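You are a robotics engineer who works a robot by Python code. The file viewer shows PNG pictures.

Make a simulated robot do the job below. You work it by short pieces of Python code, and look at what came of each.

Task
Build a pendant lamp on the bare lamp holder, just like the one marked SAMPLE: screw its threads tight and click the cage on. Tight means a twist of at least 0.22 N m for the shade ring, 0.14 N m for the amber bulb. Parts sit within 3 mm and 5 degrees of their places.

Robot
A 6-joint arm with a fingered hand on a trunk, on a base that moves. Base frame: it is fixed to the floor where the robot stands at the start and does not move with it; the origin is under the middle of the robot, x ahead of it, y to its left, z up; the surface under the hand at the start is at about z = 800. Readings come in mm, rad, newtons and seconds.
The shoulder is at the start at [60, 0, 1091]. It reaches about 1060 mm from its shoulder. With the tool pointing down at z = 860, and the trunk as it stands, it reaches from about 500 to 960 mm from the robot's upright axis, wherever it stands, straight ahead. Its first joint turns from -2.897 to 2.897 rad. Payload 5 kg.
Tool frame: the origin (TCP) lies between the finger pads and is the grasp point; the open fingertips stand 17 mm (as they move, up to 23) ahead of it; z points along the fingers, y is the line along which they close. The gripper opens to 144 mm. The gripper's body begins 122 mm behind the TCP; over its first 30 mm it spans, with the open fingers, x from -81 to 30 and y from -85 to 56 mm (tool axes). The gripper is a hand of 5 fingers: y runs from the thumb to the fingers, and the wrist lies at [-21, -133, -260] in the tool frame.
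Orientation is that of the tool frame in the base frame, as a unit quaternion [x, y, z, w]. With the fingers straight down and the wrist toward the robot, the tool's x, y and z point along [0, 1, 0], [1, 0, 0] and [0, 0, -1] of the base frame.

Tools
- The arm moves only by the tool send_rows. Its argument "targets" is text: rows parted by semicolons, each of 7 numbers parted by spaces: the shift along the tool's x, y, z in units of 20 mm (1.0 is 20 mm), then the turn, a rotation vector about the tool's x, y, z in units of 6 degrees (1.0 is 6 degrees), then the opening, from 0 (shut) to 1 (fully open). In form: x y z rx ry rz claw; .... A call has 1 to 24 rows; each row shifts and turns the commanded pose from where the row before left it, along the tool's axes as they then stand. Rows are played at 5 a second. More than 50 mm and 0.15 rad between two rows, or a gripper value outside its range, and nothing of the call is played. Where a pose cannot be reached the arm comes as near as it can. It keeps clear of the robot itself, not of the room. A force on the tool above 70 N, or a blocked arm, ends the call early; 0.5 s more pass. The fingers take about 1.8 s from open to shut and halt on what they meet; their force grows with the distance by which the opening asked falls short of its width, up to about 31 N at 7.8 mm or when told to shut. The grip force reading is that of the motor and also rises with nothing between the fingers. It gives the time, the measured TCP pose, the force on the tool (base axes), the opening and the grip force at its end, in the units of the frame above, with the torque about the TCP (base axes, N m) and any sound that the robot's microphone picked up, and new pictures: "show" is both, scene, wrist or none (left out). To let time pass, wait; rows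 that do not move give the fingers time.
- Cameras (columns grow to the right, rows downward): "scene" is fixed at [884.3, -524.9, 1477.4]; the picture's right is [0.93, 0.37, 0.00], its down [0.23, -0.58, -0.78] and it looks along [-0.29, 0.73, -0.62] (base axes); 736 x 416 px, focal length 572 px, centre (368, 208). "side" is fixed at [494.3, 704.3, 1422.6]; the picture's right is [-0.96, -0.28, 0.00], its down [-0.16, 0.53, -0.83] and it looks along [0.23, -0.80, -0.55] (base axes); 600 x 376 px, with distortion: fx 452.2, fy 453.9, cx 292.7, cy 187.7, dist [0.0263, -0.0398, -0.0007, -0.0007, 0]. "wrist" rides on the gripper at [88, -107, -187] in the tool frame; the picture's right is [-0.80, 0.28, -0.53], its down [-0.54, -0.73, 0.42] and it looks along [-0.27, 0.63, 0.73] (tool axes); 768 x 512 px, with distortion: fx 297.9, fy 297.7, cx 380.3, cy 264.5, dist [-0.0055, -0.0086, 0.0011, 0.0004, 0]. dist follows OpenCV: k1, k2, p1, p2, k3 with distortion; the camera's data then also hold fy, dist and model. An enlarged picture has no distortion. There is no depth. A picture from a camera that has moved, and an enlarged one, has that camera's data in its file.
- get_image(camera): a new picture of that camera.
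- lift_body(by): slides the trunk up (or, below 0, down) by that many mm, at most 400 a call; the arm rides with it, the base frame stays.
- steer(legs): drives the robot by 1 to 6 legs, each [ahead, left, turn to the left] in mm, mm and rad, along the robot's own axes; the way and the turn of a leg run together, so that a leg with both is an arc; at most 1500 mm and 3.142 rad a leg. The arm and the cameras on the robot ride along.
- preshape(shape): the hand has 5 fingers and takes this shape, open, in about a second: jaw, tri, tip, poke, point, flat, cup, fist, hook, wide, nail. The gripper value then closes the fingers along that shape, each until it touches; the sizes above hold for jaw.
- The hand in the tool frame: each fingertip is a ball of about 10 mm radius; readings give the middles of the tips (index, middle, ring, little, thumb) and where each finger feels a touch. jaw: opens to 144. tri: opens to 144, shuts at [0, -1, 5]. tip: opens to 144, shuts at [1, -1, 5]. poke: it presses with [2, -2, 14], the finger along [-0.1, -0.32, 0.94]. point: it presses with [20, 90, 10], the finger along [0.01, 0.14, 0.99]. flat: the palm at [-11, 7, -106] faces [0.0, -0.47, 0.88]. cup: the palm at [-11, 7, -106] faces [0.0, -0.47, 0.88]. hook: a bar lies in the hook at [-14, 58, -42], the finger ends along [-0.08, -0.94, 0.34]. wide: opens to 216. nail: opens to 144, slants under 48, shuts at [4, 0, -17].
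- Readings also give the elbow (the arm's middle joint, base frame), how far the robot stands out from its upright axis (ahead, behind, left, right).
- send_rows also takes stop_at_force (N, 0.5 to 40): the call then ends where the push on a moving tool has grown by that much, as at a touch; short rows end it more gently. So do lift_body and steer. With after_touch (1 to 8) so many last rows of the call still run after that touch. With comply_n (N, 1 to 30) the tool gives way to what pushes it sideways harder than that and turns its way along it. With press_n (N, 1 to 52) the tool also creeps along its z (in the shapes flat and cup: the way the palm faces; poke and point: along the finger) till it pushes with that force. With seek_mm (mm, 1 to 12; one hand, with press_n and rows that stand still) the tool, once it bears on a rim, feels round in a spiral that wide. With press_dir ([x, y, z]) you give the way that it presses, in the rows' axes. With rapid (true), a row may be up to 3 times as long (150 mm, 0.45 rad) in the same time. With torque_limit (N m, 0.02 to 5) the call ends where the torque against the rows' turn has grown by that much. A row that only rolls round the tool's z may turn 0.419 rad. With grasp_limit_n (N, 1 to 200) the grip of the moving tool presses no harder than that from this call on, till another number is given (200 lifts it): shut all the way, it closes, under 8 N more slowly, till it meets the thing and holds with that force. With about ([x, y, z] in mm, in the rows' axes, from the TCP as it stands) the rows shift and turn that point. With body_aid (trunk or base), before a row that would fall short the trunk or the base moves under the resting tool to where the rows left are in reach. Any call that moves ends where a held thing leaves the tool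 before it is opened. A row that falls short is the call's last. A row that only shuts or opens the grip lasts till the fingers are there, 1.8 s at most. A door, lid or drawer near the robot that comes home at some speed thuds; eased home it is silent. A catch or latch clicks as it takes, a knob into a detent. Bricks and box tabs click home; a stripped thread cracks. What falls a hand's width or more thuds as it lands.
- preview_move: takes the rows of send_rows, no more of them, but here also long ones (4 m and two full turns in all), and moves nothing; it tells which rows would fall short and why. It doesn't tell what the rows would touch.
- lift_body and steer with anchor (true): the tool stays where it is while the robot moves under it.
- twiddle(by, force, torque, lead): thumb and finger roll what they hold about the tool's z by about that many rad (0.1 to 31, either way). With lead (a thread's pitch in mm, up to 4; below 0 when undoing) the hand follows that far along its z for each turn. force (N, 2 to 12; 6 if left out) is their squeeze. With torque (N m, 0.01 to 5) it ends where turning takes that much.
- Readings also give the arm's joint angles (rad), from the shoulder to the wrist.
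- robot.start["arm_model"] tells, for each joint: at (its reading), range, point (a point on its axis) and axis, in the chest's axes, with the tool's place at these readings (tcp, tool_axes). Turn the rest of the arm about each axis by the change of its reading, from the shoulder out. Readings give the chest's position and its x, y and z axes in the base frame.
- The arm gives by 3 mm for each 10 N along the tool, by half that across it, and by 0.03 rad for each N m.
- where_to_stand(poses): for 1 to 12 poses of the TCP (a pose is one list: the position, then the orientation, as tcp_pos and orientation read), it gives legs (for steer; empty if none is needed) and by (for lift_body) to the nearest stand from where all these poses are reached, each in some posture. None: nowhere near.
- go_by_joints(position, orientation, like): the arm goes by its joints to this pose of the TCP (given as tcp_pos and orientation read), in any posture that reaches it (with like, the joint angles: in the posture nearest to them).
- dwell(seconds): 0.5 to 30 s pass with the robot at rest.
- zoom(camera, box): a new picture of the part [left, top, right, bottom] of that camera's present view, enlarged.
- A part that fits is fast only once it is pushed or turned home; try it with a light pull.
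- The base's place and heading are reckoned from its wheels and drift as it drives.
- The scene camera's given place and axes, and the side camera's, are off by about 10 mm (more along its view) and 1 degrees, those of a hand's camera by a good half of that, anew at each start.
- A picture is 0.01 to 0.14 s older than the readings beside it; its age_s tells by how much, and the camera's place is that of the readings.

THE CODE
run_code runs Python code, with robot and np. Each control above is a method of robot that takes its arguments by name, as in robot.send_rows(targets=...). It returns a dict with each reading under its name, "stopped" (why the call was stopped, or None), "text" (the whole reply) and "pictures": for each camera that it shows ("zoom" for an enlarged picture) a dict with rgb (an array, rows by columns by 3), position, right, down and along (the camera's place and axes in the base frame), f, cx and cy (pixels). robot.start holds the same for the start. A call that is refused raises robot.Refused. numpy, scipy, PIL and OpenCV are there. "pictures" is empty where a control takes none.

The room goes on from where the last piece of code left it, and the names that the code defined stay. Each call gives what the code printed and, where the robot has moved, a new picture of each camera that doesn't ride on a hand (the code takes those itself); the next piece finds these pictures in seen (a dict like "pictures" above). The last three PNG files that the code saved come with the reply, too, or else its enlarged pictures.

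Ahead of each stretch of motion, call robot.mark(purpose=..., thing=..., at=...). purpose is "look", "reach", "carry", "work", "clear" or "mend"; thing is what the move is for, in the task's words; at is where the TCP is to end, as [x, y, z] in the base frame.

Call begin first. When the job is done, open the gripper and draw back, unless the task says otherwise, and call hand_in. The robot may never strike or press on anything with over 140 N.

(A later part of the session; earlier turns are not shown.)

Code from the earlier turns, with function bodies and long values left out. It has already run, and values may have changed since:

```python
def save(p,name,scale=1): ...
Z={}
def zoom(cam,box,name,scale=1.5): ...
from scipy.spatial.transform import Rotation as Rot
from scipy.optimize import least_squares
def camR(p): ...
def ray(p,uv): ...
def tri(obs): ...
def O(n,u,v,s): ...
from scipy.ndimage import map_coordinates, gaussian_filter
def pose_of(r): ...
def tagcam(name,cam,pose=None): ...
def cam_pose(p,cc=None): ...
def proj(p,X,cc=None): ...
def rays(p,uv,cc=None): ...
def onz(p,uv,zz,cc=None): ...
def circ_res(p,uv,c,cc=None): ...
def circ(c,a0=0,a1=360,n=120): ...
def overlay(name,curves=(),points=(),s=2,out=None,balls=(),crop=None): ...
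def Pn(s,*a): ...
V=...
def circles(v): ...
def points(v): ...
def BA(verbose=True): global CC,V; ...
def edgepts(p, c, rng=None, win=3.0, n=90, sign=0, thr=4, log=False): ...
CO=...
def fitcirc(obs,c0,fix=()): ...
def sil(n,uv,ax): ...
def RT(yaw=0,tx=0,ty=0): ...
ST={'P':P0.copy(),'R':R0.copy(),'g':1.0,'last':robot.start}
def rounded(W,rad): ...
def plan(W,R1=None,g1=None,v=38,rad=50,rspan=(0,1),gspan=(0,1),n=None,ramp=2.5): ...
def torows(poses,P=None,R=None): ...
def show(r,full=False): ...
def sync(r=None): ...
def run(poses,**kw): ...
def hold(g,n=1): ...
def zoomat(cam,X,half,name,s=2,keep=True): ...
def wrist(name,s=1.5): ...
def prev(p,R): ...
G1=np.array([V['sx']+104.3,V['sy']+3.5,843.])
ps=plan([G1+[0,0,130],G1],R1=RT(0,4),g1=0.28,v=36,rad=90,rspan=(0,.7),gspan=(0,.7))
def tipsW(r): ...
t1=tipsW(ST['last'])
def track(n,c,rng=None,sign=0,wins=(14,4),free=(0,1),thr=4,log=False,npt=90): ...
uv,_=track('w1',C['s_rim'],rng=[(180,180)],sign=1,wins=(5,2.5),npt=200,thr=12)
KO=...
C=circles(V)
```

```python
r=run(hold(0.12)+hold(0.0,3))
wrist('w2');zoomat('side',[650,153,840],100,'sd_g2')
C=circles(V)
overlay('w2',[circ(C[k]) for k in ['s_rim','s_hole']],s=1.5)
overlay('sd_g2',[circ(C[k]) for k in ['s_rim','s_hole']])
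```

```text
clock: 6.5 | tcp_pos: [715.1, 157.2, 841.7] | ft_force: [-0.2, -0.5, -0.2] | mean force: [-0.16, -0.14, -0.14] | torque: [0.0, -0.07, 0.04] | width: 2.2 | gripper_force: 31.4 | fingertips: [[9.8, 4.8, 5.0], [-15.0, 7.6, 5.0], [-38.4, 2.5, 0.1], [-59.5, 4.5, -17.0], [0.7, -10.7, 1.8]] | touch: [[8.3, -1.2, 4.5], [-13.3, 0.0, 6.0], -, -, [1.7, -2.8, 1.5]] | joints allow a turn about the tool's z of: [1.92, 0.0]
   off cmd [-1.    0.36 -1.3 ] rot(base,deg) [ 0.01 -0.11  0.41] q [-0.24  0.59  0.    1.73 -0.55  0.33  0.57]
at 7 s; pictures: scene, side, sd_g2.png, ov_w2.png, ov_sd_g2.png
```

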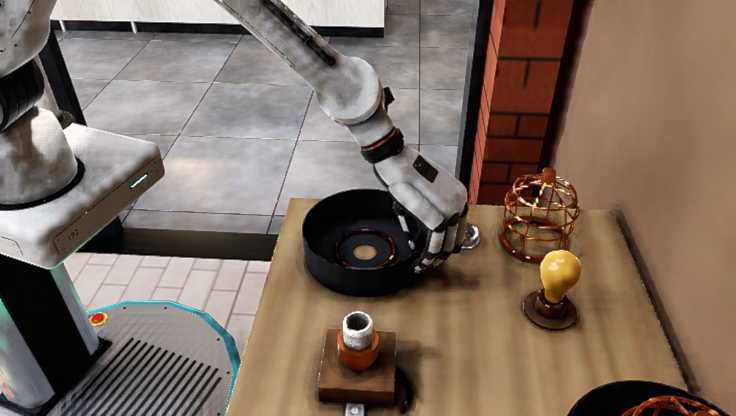

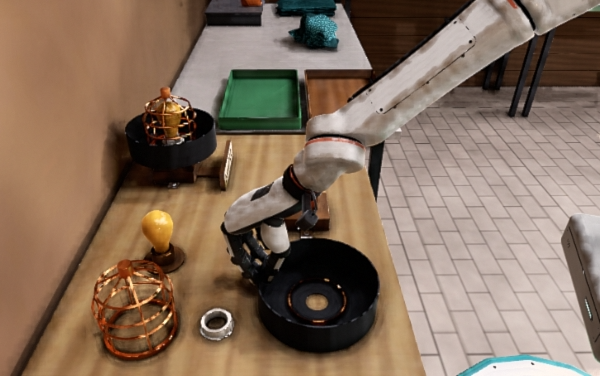

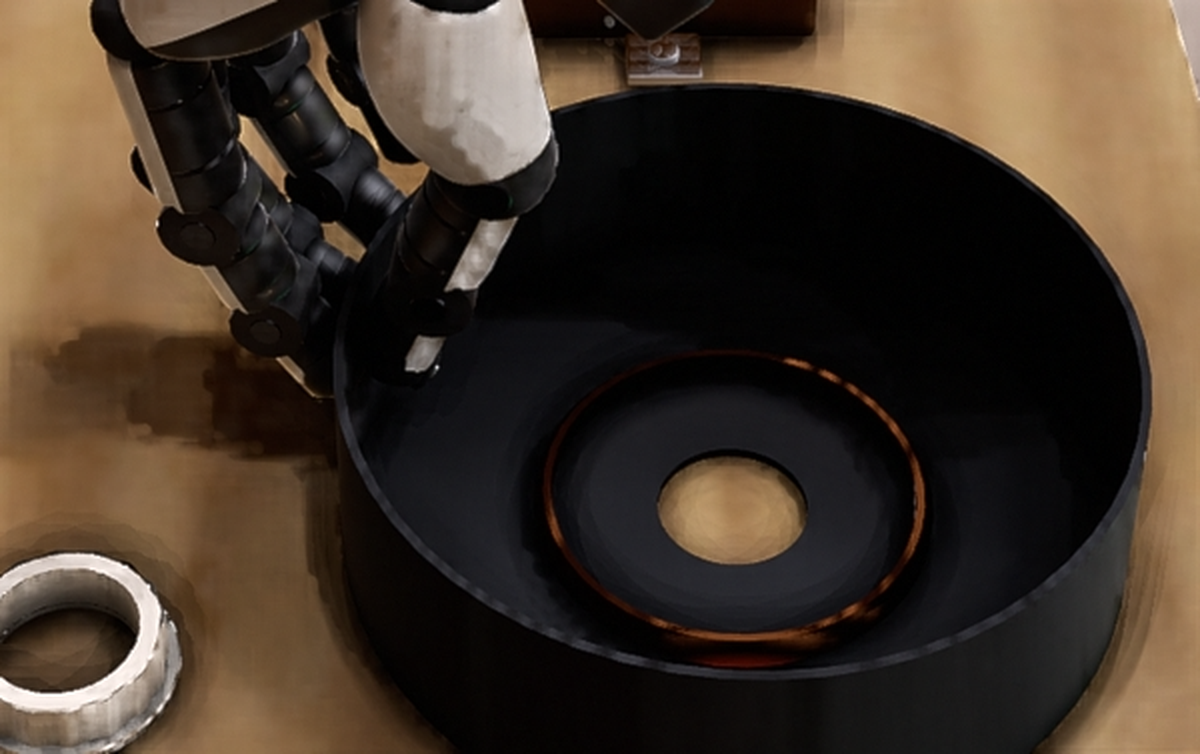

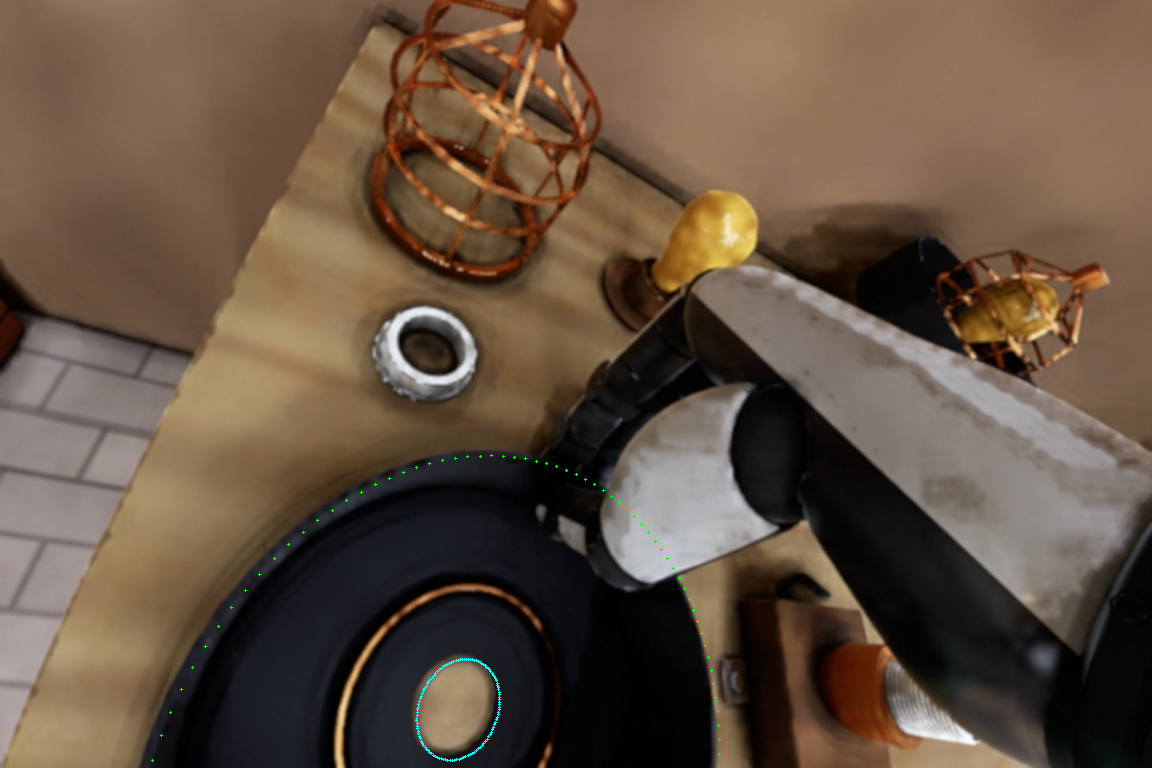

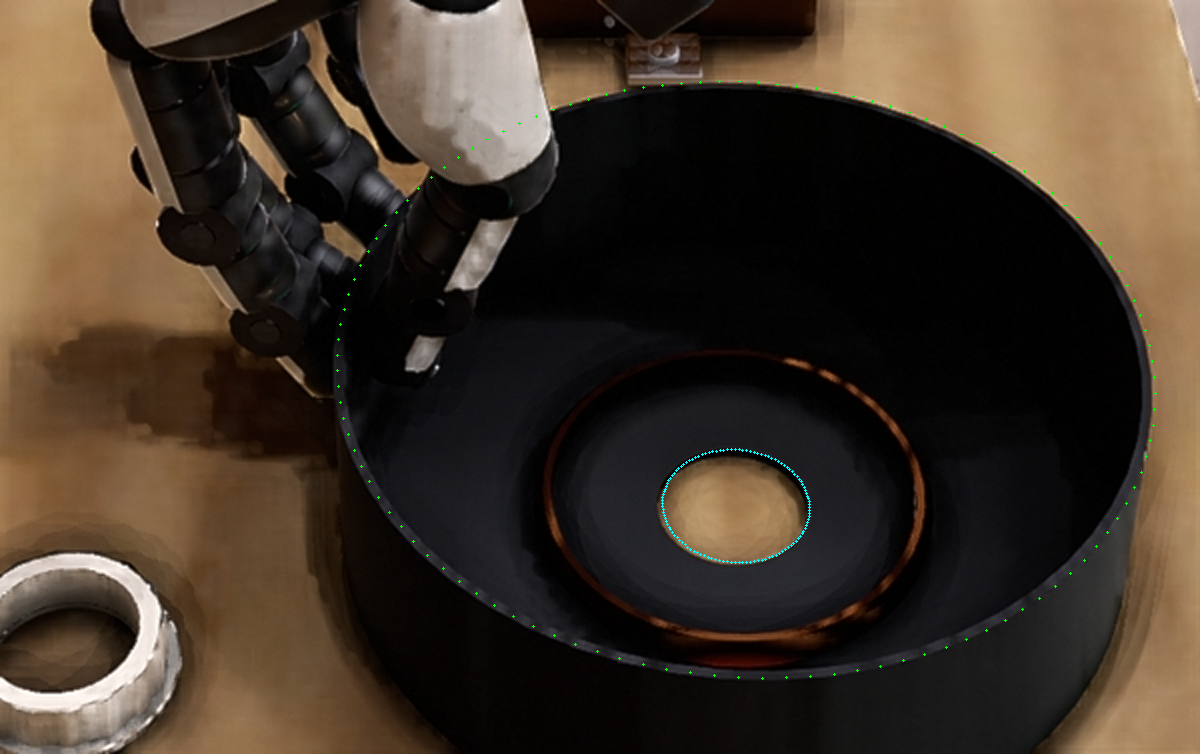

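```python
H=np.array([V['hx'],V['hy']])
robot.mark(purpose='carry',thing='shade',at=[800,-77,917])
p=ST['P'].copy()
r=run(plan([p+[0,0,110],p+[22,-60,140]],v=26,rad=70)+[])
wrist('w3');zoomat('side',[635,93,965],120,'sd_g3');zoomat('scene',[635,93,965],120,'sc_g3')
```

```text
clock: 9.3 | tcp_pos: [738.0, 95.4, 981.3] | ft_force: [0.4, -0.2, -3.2] | torque: [0.04, -0.27, 0.0] | width: 1.4 | gripper_force: 30.7 | fingertips: [[9.8, 4.8, 5.0], [-15.6, 6.3, 5.3], [-38.4, 2.5, 0.1], [-59.5, 4.5, -17.0], [0.8, -13.1, 2.6]] | touch: [[9.7, -0.5, 7.1], [-11.7, 1.6, 12.7], -, -, [2.6, -6.2, -0.6]] | joints allow a turn about the tool's z of: [1.745, -1.745]
   off cmd [-0.1  -1.44 -1.7 ] rot(base,deg) [ 0.09 -0.35  0.24] q [-0.13  0.42  0.    1.61 -0.29  0.62  0.06]
at 9 s; pictures: scene, side, w3.png, sd_g3.png, sc_g3.png
```

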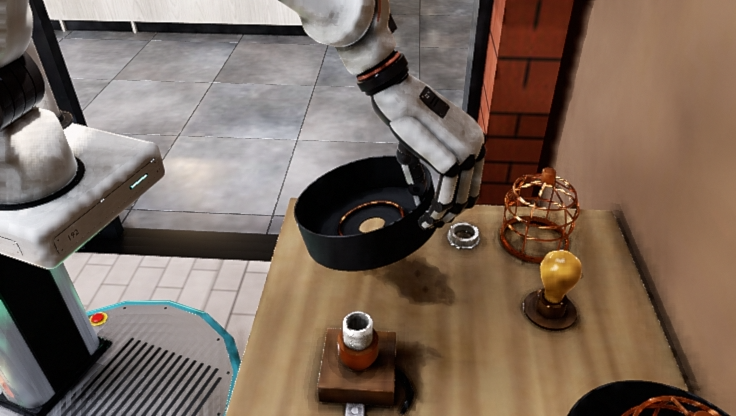

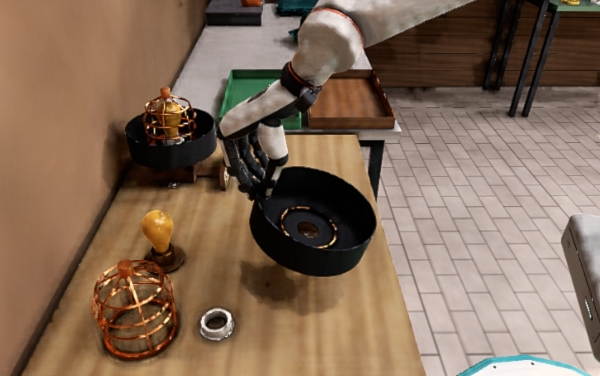

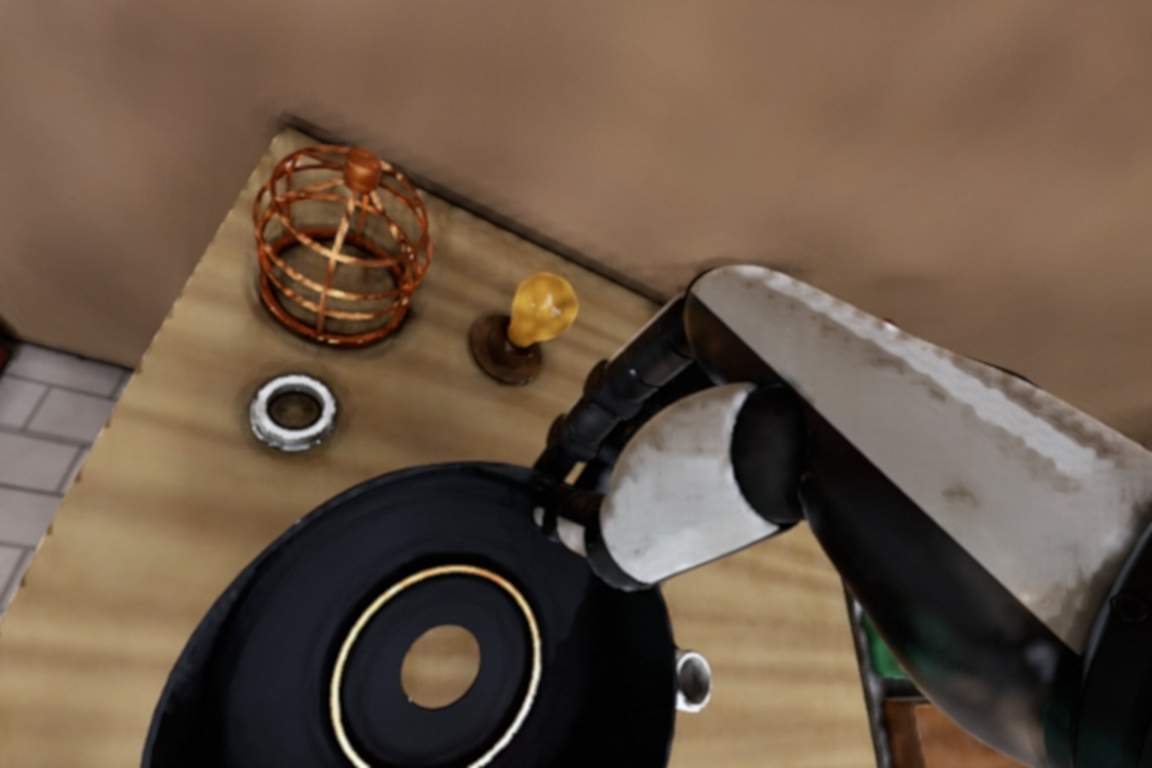

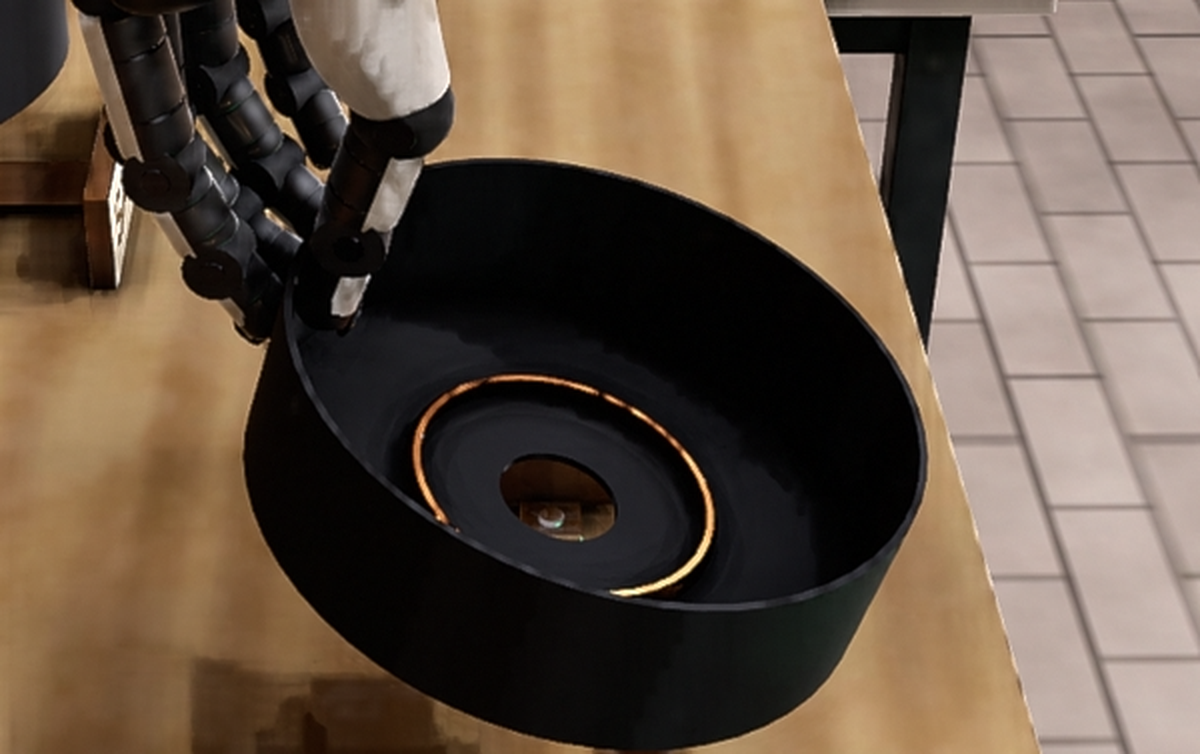

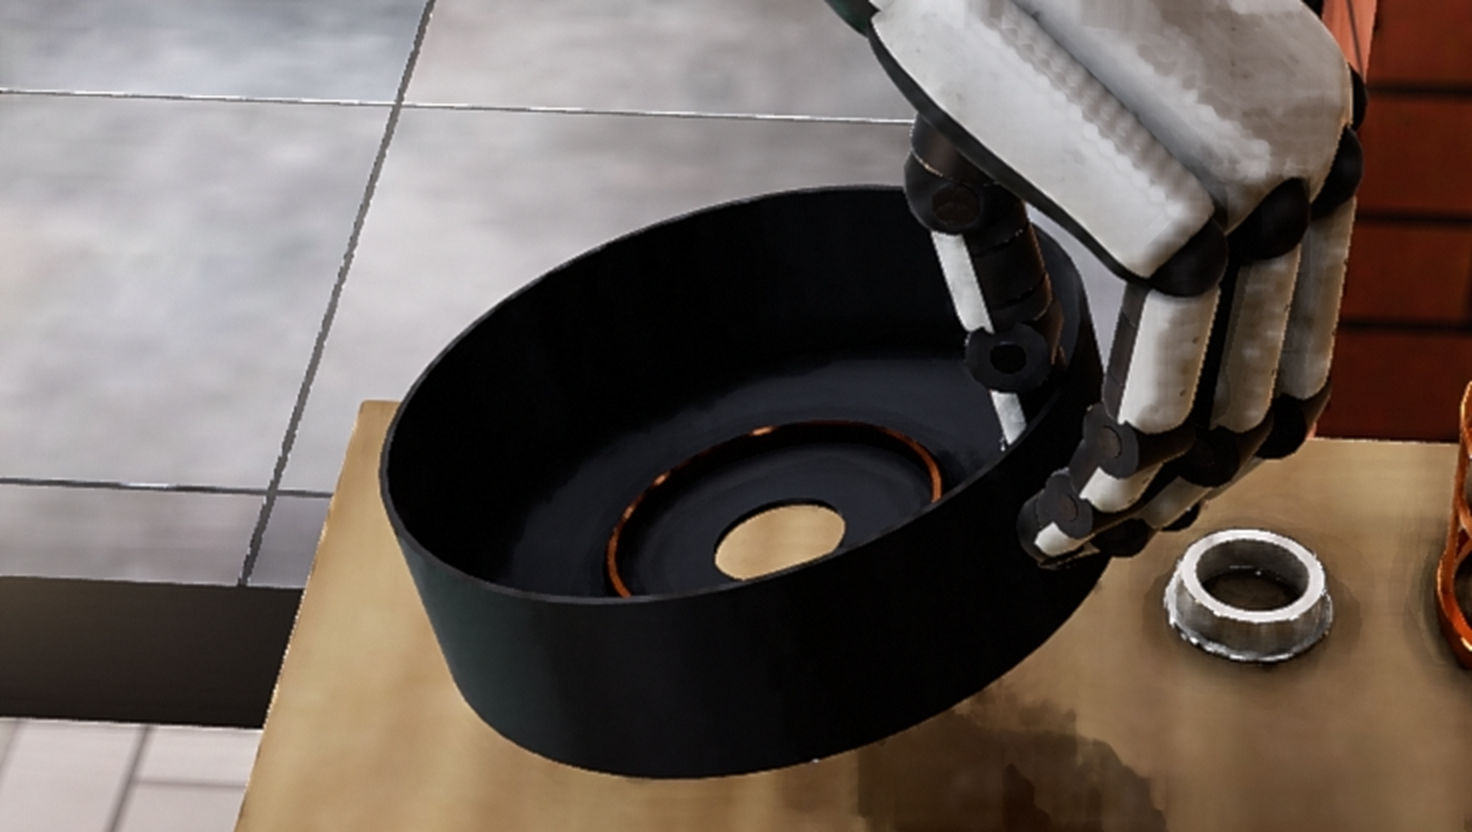

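```python
def bR(b): return Rot.from_rotvec([b[3],b[4],0]).as_matrix()
def bcirc(b,h,r,ang=None):
    a=np.radians(np.linspace(0,360,120) if ang is None else ang)
    return np.c_[r*np.cos(a),r*np.sin(a),np.full(len(a),h)]@bR(b).T+b[:3]
def bres(p,uv,b,h,r):
    R=bR(b)
    def g(u):
        o,d=rays(p,u);o=R.T@(o-b[:3]);d=d@R;X=o+d*((h-o[2])/d[:,2])[:,None];return np.hypot(X[:,0],X[:,1])-r
    a=g(uv);return a/(2*np.hypot(g(uv+[.5,0])-a,g(uv+[0,.5])-a)+1e-9)
def bedge(p,b,h,r,rng=None,win=3.,n=90,sign=0,thr=5,ridge=False):
    o,_=cam_pose(p);ob=bR(b).T@(o-b[:3]);a0=np.degrees(np.arctan2(ob[1],ob[0]))
    rng=rng or [(0,180)]
    ang=np.concatenate([np.linspace(a0+m-hh,a0+m+hh,max(4,int(n*hh/180))) for m,hh in rng])
    uv=proj(p,bcirc(b,h,r,ang));t=proj(p,bcirc(b,h,r,ang+.5))-uv;t/=np.linalg.norm(t,axis=1)[:,None];nn=np.c_[-t[:,1],t[:,0]]
    cen=proj(p,bcirc(b,h,0,[0]))[0];nn*=np.sign(np.sum(nn*(uv-cen),1))[:,None]
    im=gaussian_filter(np.asarray(p['rgb'],float),(0.6,0.6,0));ds=np.arange(-win,win+.01,0.25);out=[];Hh,W=im.shape[:2]
    for q,m,tt in zip(uv,nn,t):
        if not(4<q[0]<W-4 and 4<q[1]<Hh-4): continue
        def samp(d): return sum(np.stack([map_coordinates(im[...,k],[q[1]+d*m[1]+e*tt[1]-.5,q[0]+d*m[0]+e*tt[0]-.5],order=1,mode='nearest') for k in range(3)],1) for e in(-1,0,1))/3
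        if ridge:
            f=lambda d:(lambda s:s[:,0]-s[:,2])(samp(d));g=f(ds)-.5*(f(ds+ridge)+f(ds-ridge))
        else:
            df=samp(ds+.5)-samp(ds-.5);g=np.linalg.norm(df,axis=1) if sign==0 else sign*df.sum(1)/1.73
        i=np.argmax(g)
        if g[i]<thr or i in(0,len(ds)-1): continue
        w=np.clip(g-0.7*g[i],0,None)*(np.abs(ds-ds[i])<(ridge or 1.3));out.append(q+m*np.sum(w*ds)/w.sum())
    return np.array(out).reshape(-1,2)
def bfit(obs,b0,pri=None):
    def f(b):
        o=[bres(Z[n],uv,b,h,r) for n,h,r,uv in obs if len(uv)]
        if pri is not None: o.append((b-b0)/pri)
        return np.concatenate(o)
    s=least_squares(f,b0,loss='cauchy',f_scale=1.0,x_scale=[1,1,1,.01,.01]);return s.x,np.median(np.abs(s.fun))
def btrack(spec,b,wins=(8,4,2.5),pri=None):
    for w in wins:
        obs=[(n,h,r,bedge(Z[n],b,h,r,rg,win=w,sign=sg if sg!='r' else 0,ridge=3 if sg=='r' else False)) for n,h,r,rg,sg in spec]
        b,e=bfit(obs,b,pri)
    print('body',b[:3],'tilt deg',np.degrees(b[3:]),'med res',round(e,2),[(n,len(uv),round(float(np.median(bres(Z[n],uv,b,h,r))),2)) for n,h,r,uv in obs if len(uv)])
    return b,obs
SH=(61.6,105.0);SHO=(2.0,19.8);SB=(0,105.)
obs=[('sd_g3',*SH,Pn(2,520,158,700,203,850,320,927,460,690,611,480,552,285,310)),('sd_g3',*SB,Pn(2,244,460,330,620,500,722,640,747,800,710)),('sd_g3',*SHO,Pn(2,500,485,617,510,575,541,530,526)),
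('sc_g3',*SH,Pn(2,380,470,500,303,700,208,860,185,560,604,800,568)),('sc_g3',*SB,Pn(2,500,735,670,778,900,733,1080,610)),('sc_g3',*SHO,Pn(2,714,555,846,527)),
('w3',*SH,Pn(1.5,143,750,200,620,300,517,460,461,674,680)),('w3',*SHO,Pn(1.5,401,675,481,657,432,709))]
b=np.array([655,93,910,0,np.radians(-20)])
s=least_squares(lambda b:np.concatenate([bres(Z[n],uv,b,h,r) for n,h,r,uv in obs]),b,loss='soft_l1');b=s.x;print(b[:3],np.degrees(b[3:]),np.std(s.fun))
b3,ob=btrack([('sd_g3',*SH,[(180,70)],1),('sd_g3',*SB,[(0,70)],1),('sd_g3',*SHO,[(0,85)],-1),('sc_g3',*SH,[(180,70)],1),('sc_g3',*SB,[(0,60)],1),('w3',*SH,[(180,180)],1),('w3',*SHO,[(0,85)],-1)],b,wins=(4,2.5))
P,R=pose_of(ST['last']);print('in tool',R.T@(b3[:3]-P),R.T@bR(b3)[:,2])
for n in['sd_g3','sc_g3','w3']: overlay(n,[bcirc(b3,*c) for c in(SH,SHO,SB)],s=1.5)
```

```text
[646.59  99.44 915.63] [  1.06 -15.34] 1.558156649063925
body [646.82  99.37 915.77] tilt deg [  0.92 -15.42] med res 0.47 [('sd_g3', 31, 0.18), ('sd_g3', 28, -1.18), ('sd_g3', 23, -0.11), ('sc_g3', 30, -0.36), ('sc_g3', 29, 0.18), ('w3', 35, 0.31), ('w3', 42, 0.8)]
in tool [  4.25 -86.8   71.2 ] [-0.01 -0.33 -0.95]
at 9 s; pictures: ov_sd_g3.png, ov_sc_g3.png, ov_w3.png
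```

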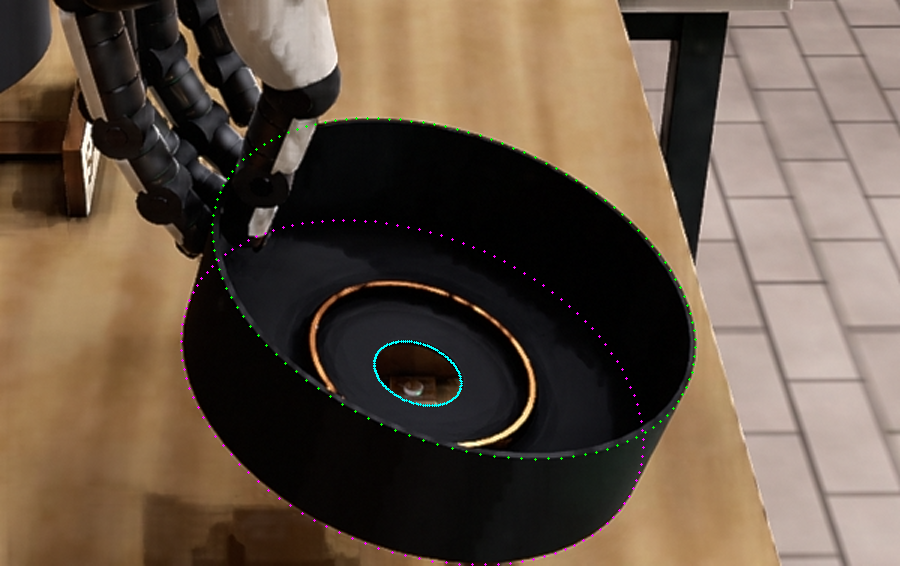

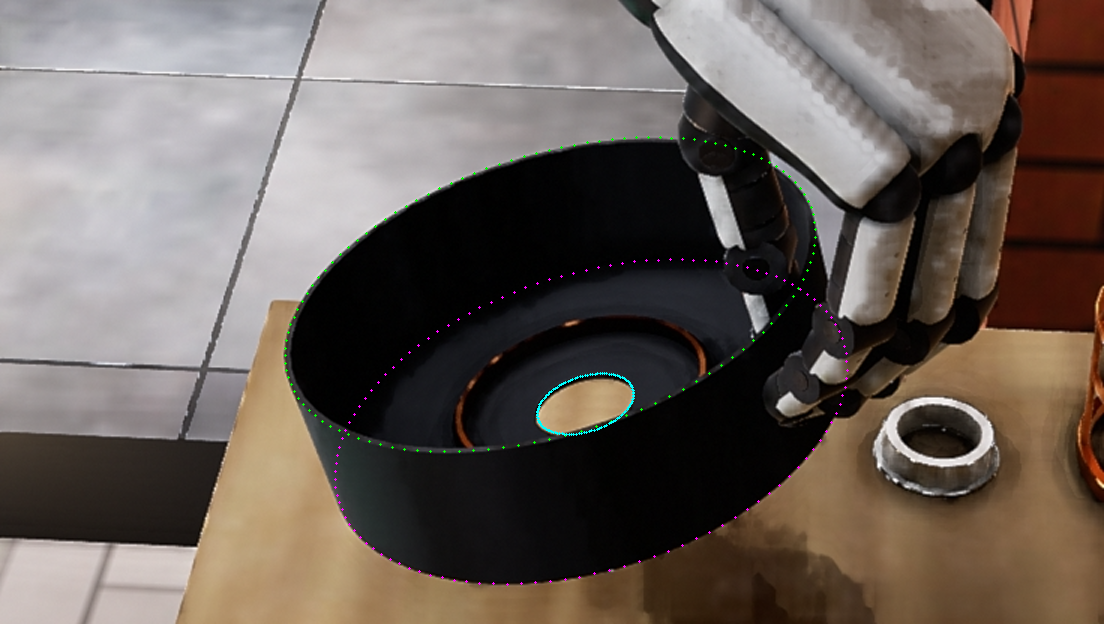

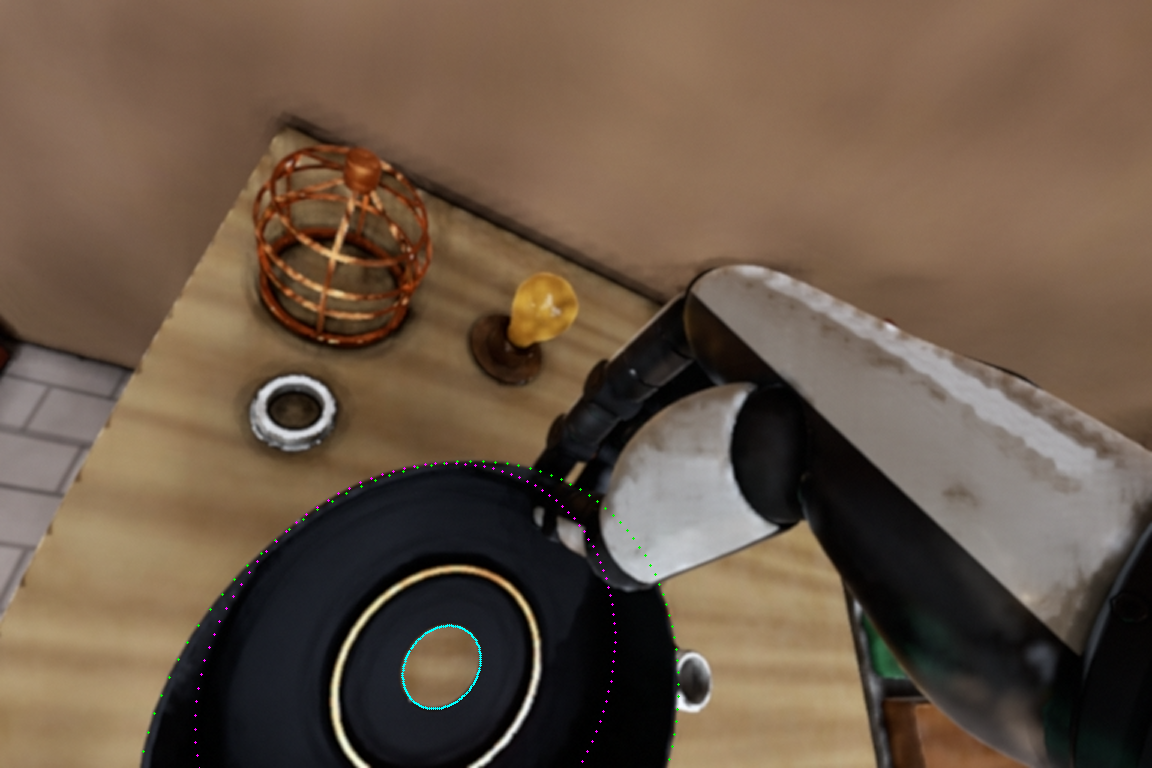

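```python
zoomat('wrist',[V['hx'],V['hy'],909],40,'w3_holder');zoomat('wrist',[V['rx'],V['ry'],810],45,'w3_ring');zoomat('wrist',[V['bx'],V['by'],860],70,'w3_bulb');zoomat('wrist',[V['cx'],V['cy'],880],100,'w3_cage')
robot.mark(purpose='carry',thing='shade',at=[802,-84,914])
tgt=np.array([802.0,-84.0,967.])
ps=plan([tgt+[0,0,28],tgt],R1=RT(0,21),v=24,rad=40,rspan=(0,.75));print(len(ps))
print(robot.preview_move(targets=torows(ps))['text'])
r=run(ps)
wrist('w4');zoomat('side',[696,-80,950],120,'sd_g4');zoomat('scene',[696,-80,950],120,'sc_g4');zoomat('wrist',[696,-80,920],65,'w4_hole')
```

```text
11
every row is in reach
fingertips at the last pose, as now bent (base frame): [[805.0, -74.0, 960.0], [807.0, -100.0, 959.0], [805.0, -123.0, 965.0], [813.0, -143.0, 981.0], [789.0, -83.0, 968.0]]
clock: 12.1 | tcp_pos: [802.2, -85.4, 966.1] | ft_force: [-0.1, -1.0, -3.2] | torque: [0.05, -0.34, -0.07] | width: 1.1 | gripper_force: 31.2 | fingertips: [[9.8, 4.8, 5.0], [-15.6, 6.3, 5.3], [-38.4, 2.5, 0.1], [-59.5, 4.5, -17.0], [0.8, -13.1, 2.6]] | touch: [[9.3, -1.9, 7.1], [-12.2, 2.0, 13.2], -, -, [2.2, -6.0, -1.7]] | joints allow a turn about the tool's z of: [0.873, -0.349]
   off cmd [ 0.2 -1.4 -0.9] rot(base,deg) [ 0.11 -0.05  0.14] q [ 0.15  0.91  0.    0.8  -0.34  1.36 -0.55]
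at 12 s; pictures: scene, side, sd_g4.png, sc_g4.png, w4_hole.png
```

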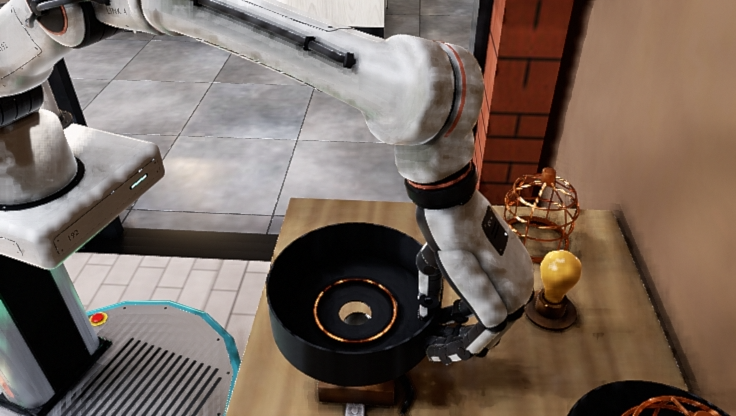

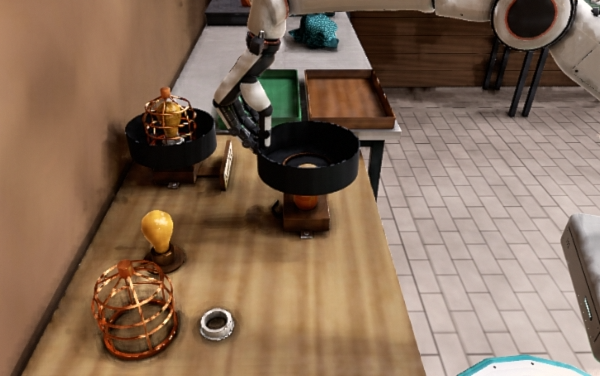

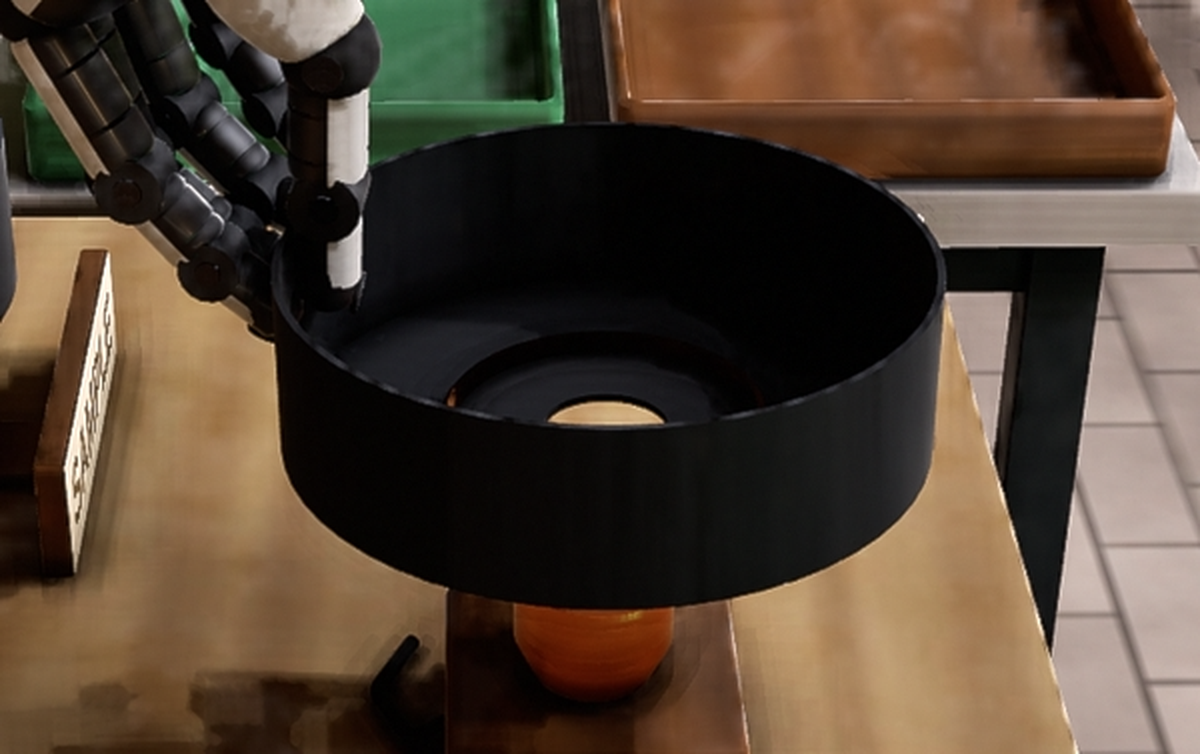

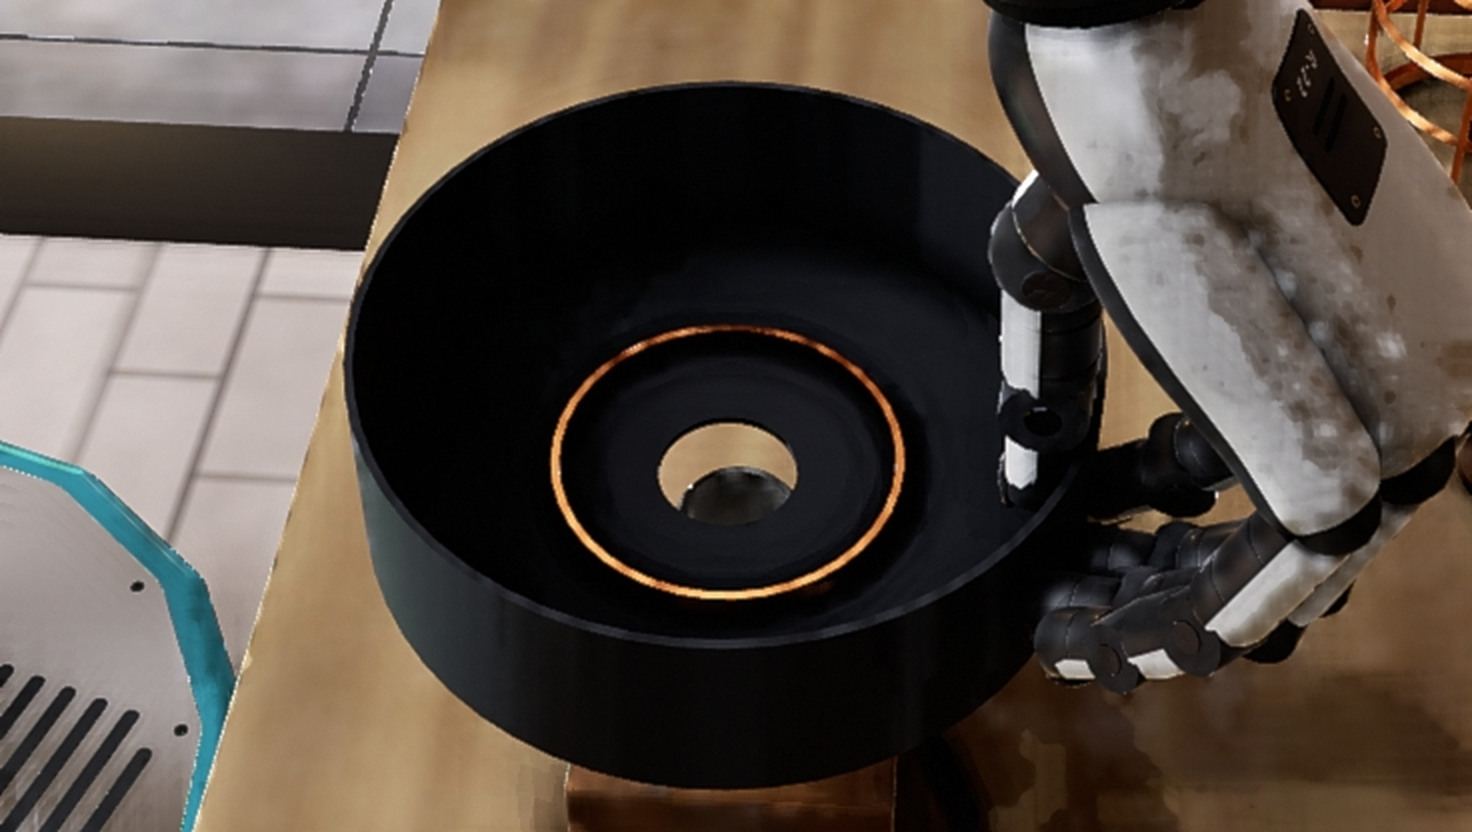

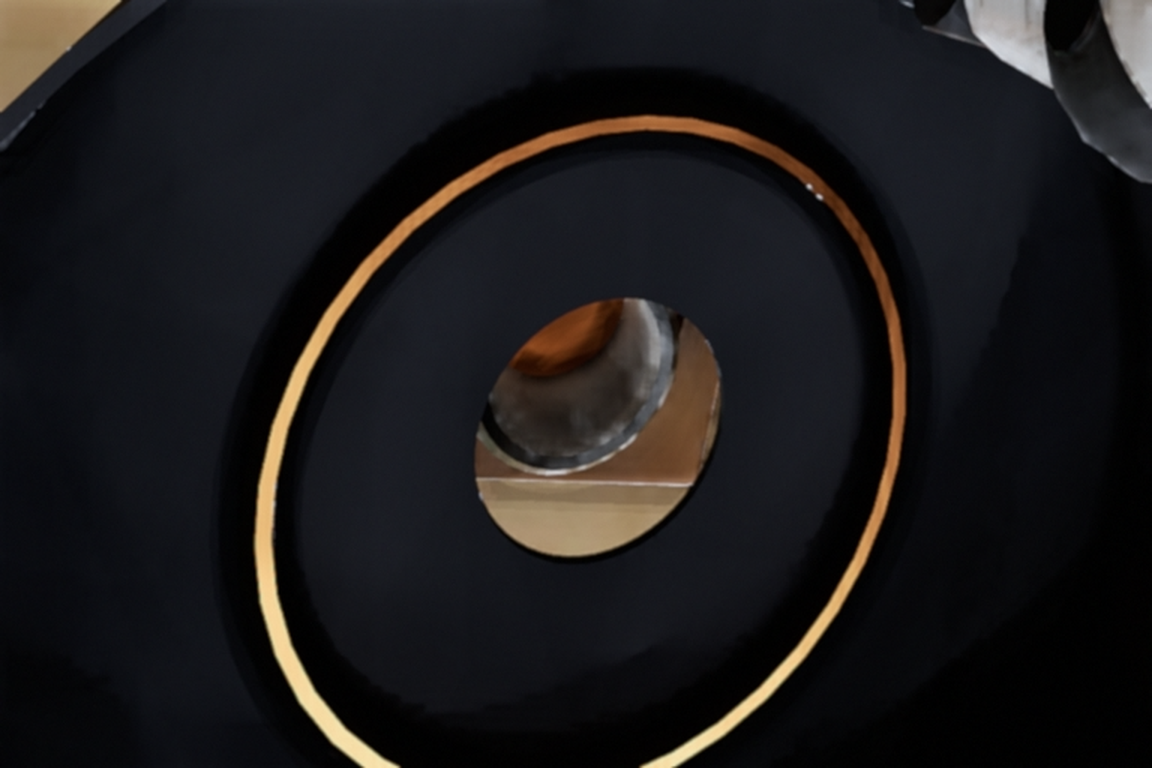

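```python
obs=[('sd_g4',*SH,Pn(2,610,123,400,155,830,157,946,275,610,430,272,265)),('sd_g4',*SB,Pn(2,610,608,400,569,800,577)),
('sc_g4',*SH,Pn(2,345,365,730,81,500,142,950,137,730,648)),('sc_g4',*SB,Pn(2,730,788,500,722,950,730)),('sc_g4',*SHO,Pn(2,657,473,798,470,728,524)),
('w4_hole',*SHO,Pn(1.5,475,460,721,390,630,297))]
b=np.array([696,-80,925,0,0.])
s=least_squares(lambda b:np.concatenate([bres(Z[n],uv,b,h,r) for n,h,r,uv in obs]),b,loss='soft_l1');b=s.x;print(b[:3],np.degrees(b[3:]),np.std(s.fun))
sp=[('sd_g4',*SH,[(180,60)],1),('sd_g4',*SB,[(0,70)],1),('sc_g4',*SH,[(180,70)],1),('sc_g4',*SB,[(0,60)],1),('sc_g4',*SHO,[(0,100)],-1),('sd_g4',0,19.8,[(180,60)],-1),('sc_g4',0,19.8,[(180,70)],-1)]
b4,ob=btrack(sp,b,wins=(4,2.5))
b4w,ob=btrack(sp+[('w4',*SH,[(180,180)],1),('w4_hole',*SHO,[(0,85)],-1),('w4_hole',0,19.8,[(180,70)],-1)],b4,wins=(6,3))
print('holder',V['hx'],V['hy'],V['h_top'])
hc=[circ((V['hx'],V['hy'],V['h_top'],14.8)),circ((V['hx'],V['hy'],V['h_top']-2,19))]
for n in['sd_g4','sc_g4','w4_hole']: overlay(n,[bcirc(b4,*c) for c in(SH,SHO,SB)]+hc,s=1.5 if n[0]=='w' else 2)
```

```text
[694.96 -83.06 927.67] [1.44 1.23] 1.6062133989032032
body [694.51 -83.36 927.52] tilt deg [1.65 1.12] med res 0.32 [('sd_g4', 28, -1.03), ('sd_g4', 35, -0.26), ('sc_g4', 33, -0.24), ('sc_g4', 26, -0.5), ('sc_g4', 44, 0.55), ('sd_g4', 30, 0.17), ('sc_g4', 35, 0.15)]
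body [694.59 -83.3  927.51] tilt deg [1.7 0.9] med res 0.43 [('sd_g4', 28, -0.89), ('sd_g4', 35, -0.33), ('sc_g4', 33, -0.19), ('sc_g4', 26, -0.42), ('sc_g4', 43, 0.62), ('sd_g4', 30, 0.18), ('sc_g4', 35, 0.13), ('w4', 37, 0.31), ('w4_hole', 9, 2.48), ('w4_hole', 35, -0.07)]
holder 696.0969645032615 -80.17556086603857 909.5519519664042
at 12 s; pictures: ov_sd_g4.png, ov_sc_g4.png, ov_w4_hole.png
```

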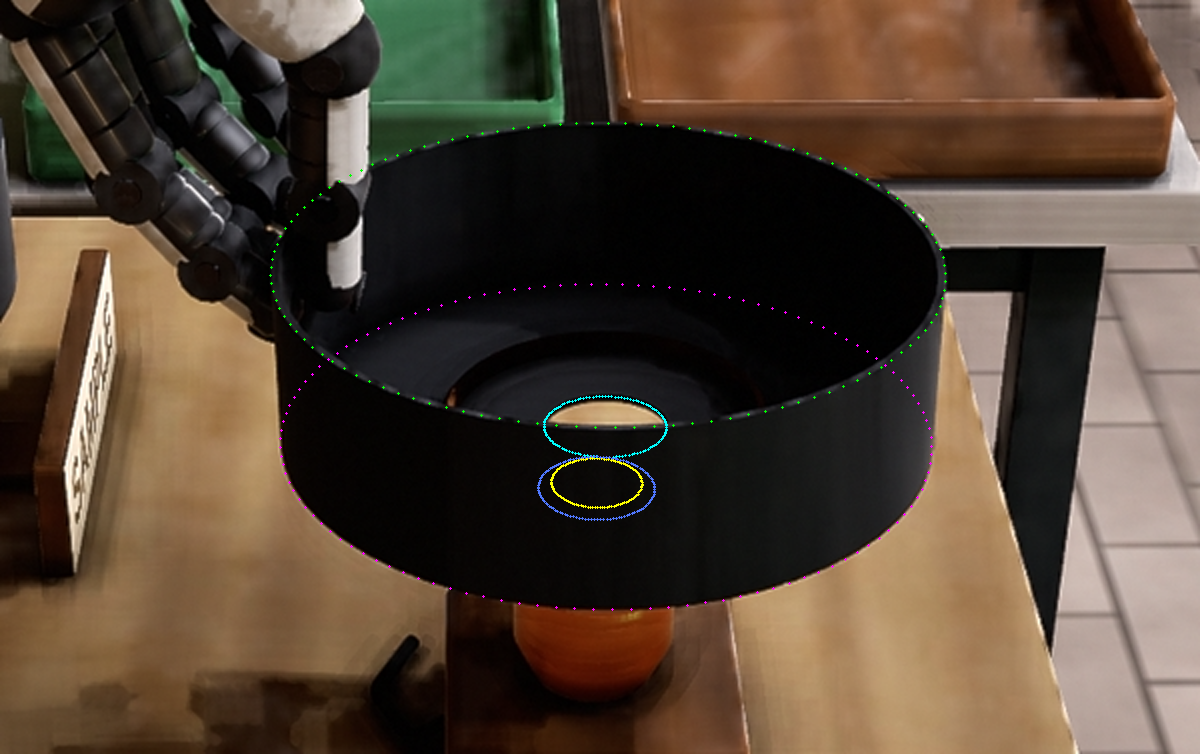

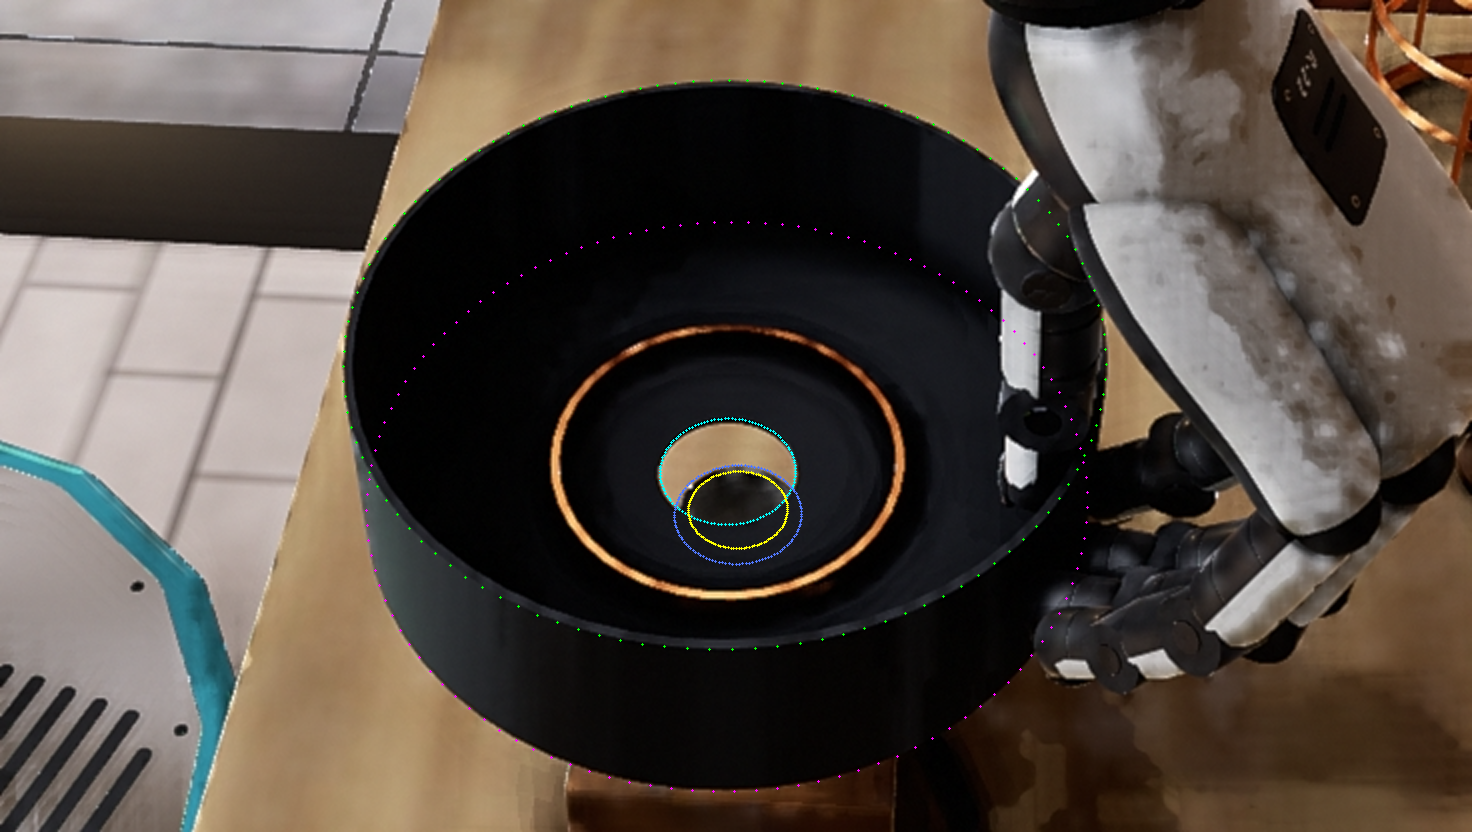

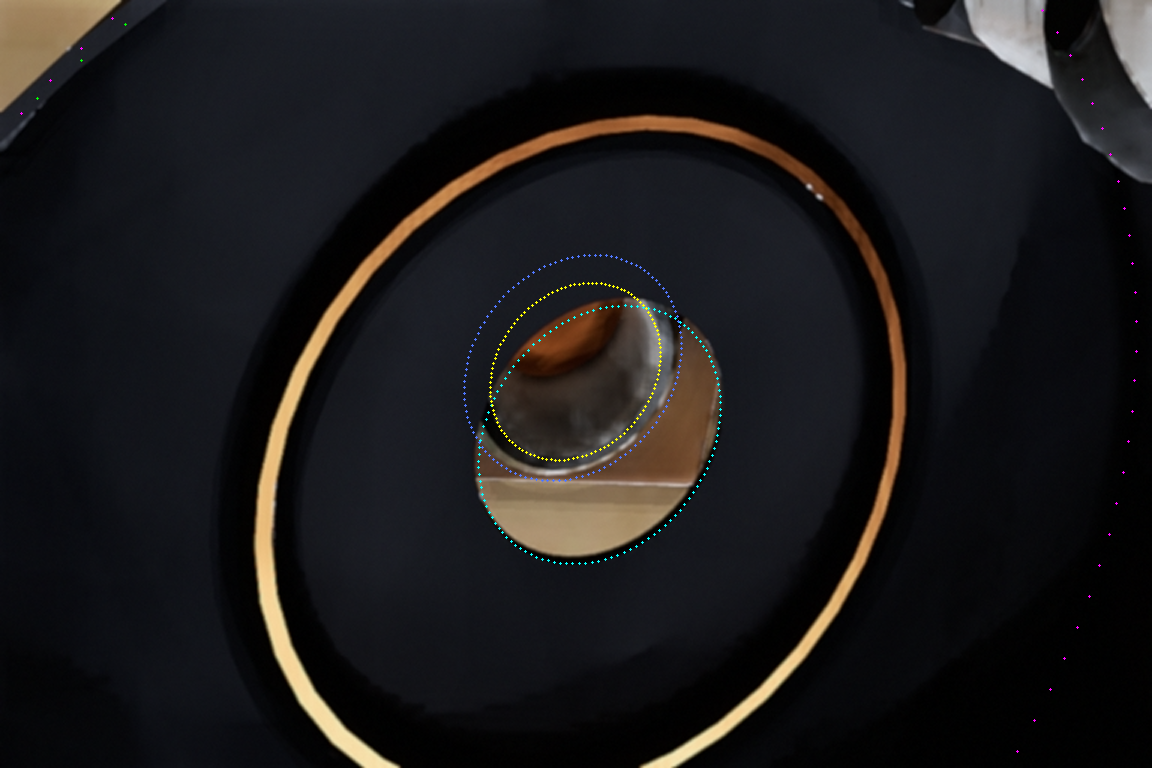

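```python
dR=Rot.from_rotvec(np.radians([-1.5,-0.8,0])).as_matrix()
hole=b4[:3];newhole=np.array([V['hx'],V['hy'],915.5])
p1=newhole+dR@(ST['P']-hole);R1=dR@ST['R']
ps=plan([p1],R1=R1,n=3)
ps+=[(p1-[0,0,d],R1,0.) for d in [3,6,9,13,18,23,28,33,37,40,42,43.5]]
print(p1)
r=run(ps,stop_at_force=2.2)
zoomat('side',[696,-80,900],120,'sd_g5');zoomat('scene',[696,-80,900],120,'sc_g5');zoomat('wrist',[696,-80,890],65,'w5_hole')
```

```text
[803.02 -79.76 956.48]
clock: 15.7 | tcp_pos: [803.2, -81.5, 914.9] | ft_force: [0.1, 0.2, -2.9] | torque: [0.0, -0.28, -0.03] | width: 1.6 | gripper_force: 30.7 | fingertips: [[9.5, 4.3, 4.6], [-15.6, 6.3, 5.3], [-38.4, 2.5, 0.1], [-59.5, 4.5, -17.0], [-0.7, -12.9, 2.8]] | touch: [[8.8, -1.8, 6.5], [-12.0, 0.6, 10.7], -, -, [-0.2, -5.9, -1.7]] | joints allow a turn about the tool's z of: [1.047, -0.524] | stopped in row 15: the force on the tool changed by as much as was asked; the commanded pose now lies on the row's line, as far along as the tool got
   off cmd [ 0.18 -1.74  1.92] rot(base,deg) [-0.04  0.09  0.12] q [ 0.13  0.92  0.    0.91 -0.31  1.2  -0.47]
STOP/sync: stopped in row 15: the force on the tool changed by as much as was asked; the commanded pose now lies on the row's line, as far along as the tool got
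at 16 s; pictures: scene, side, sd_g5.png, sc_g5.png, w5_hole.png
```

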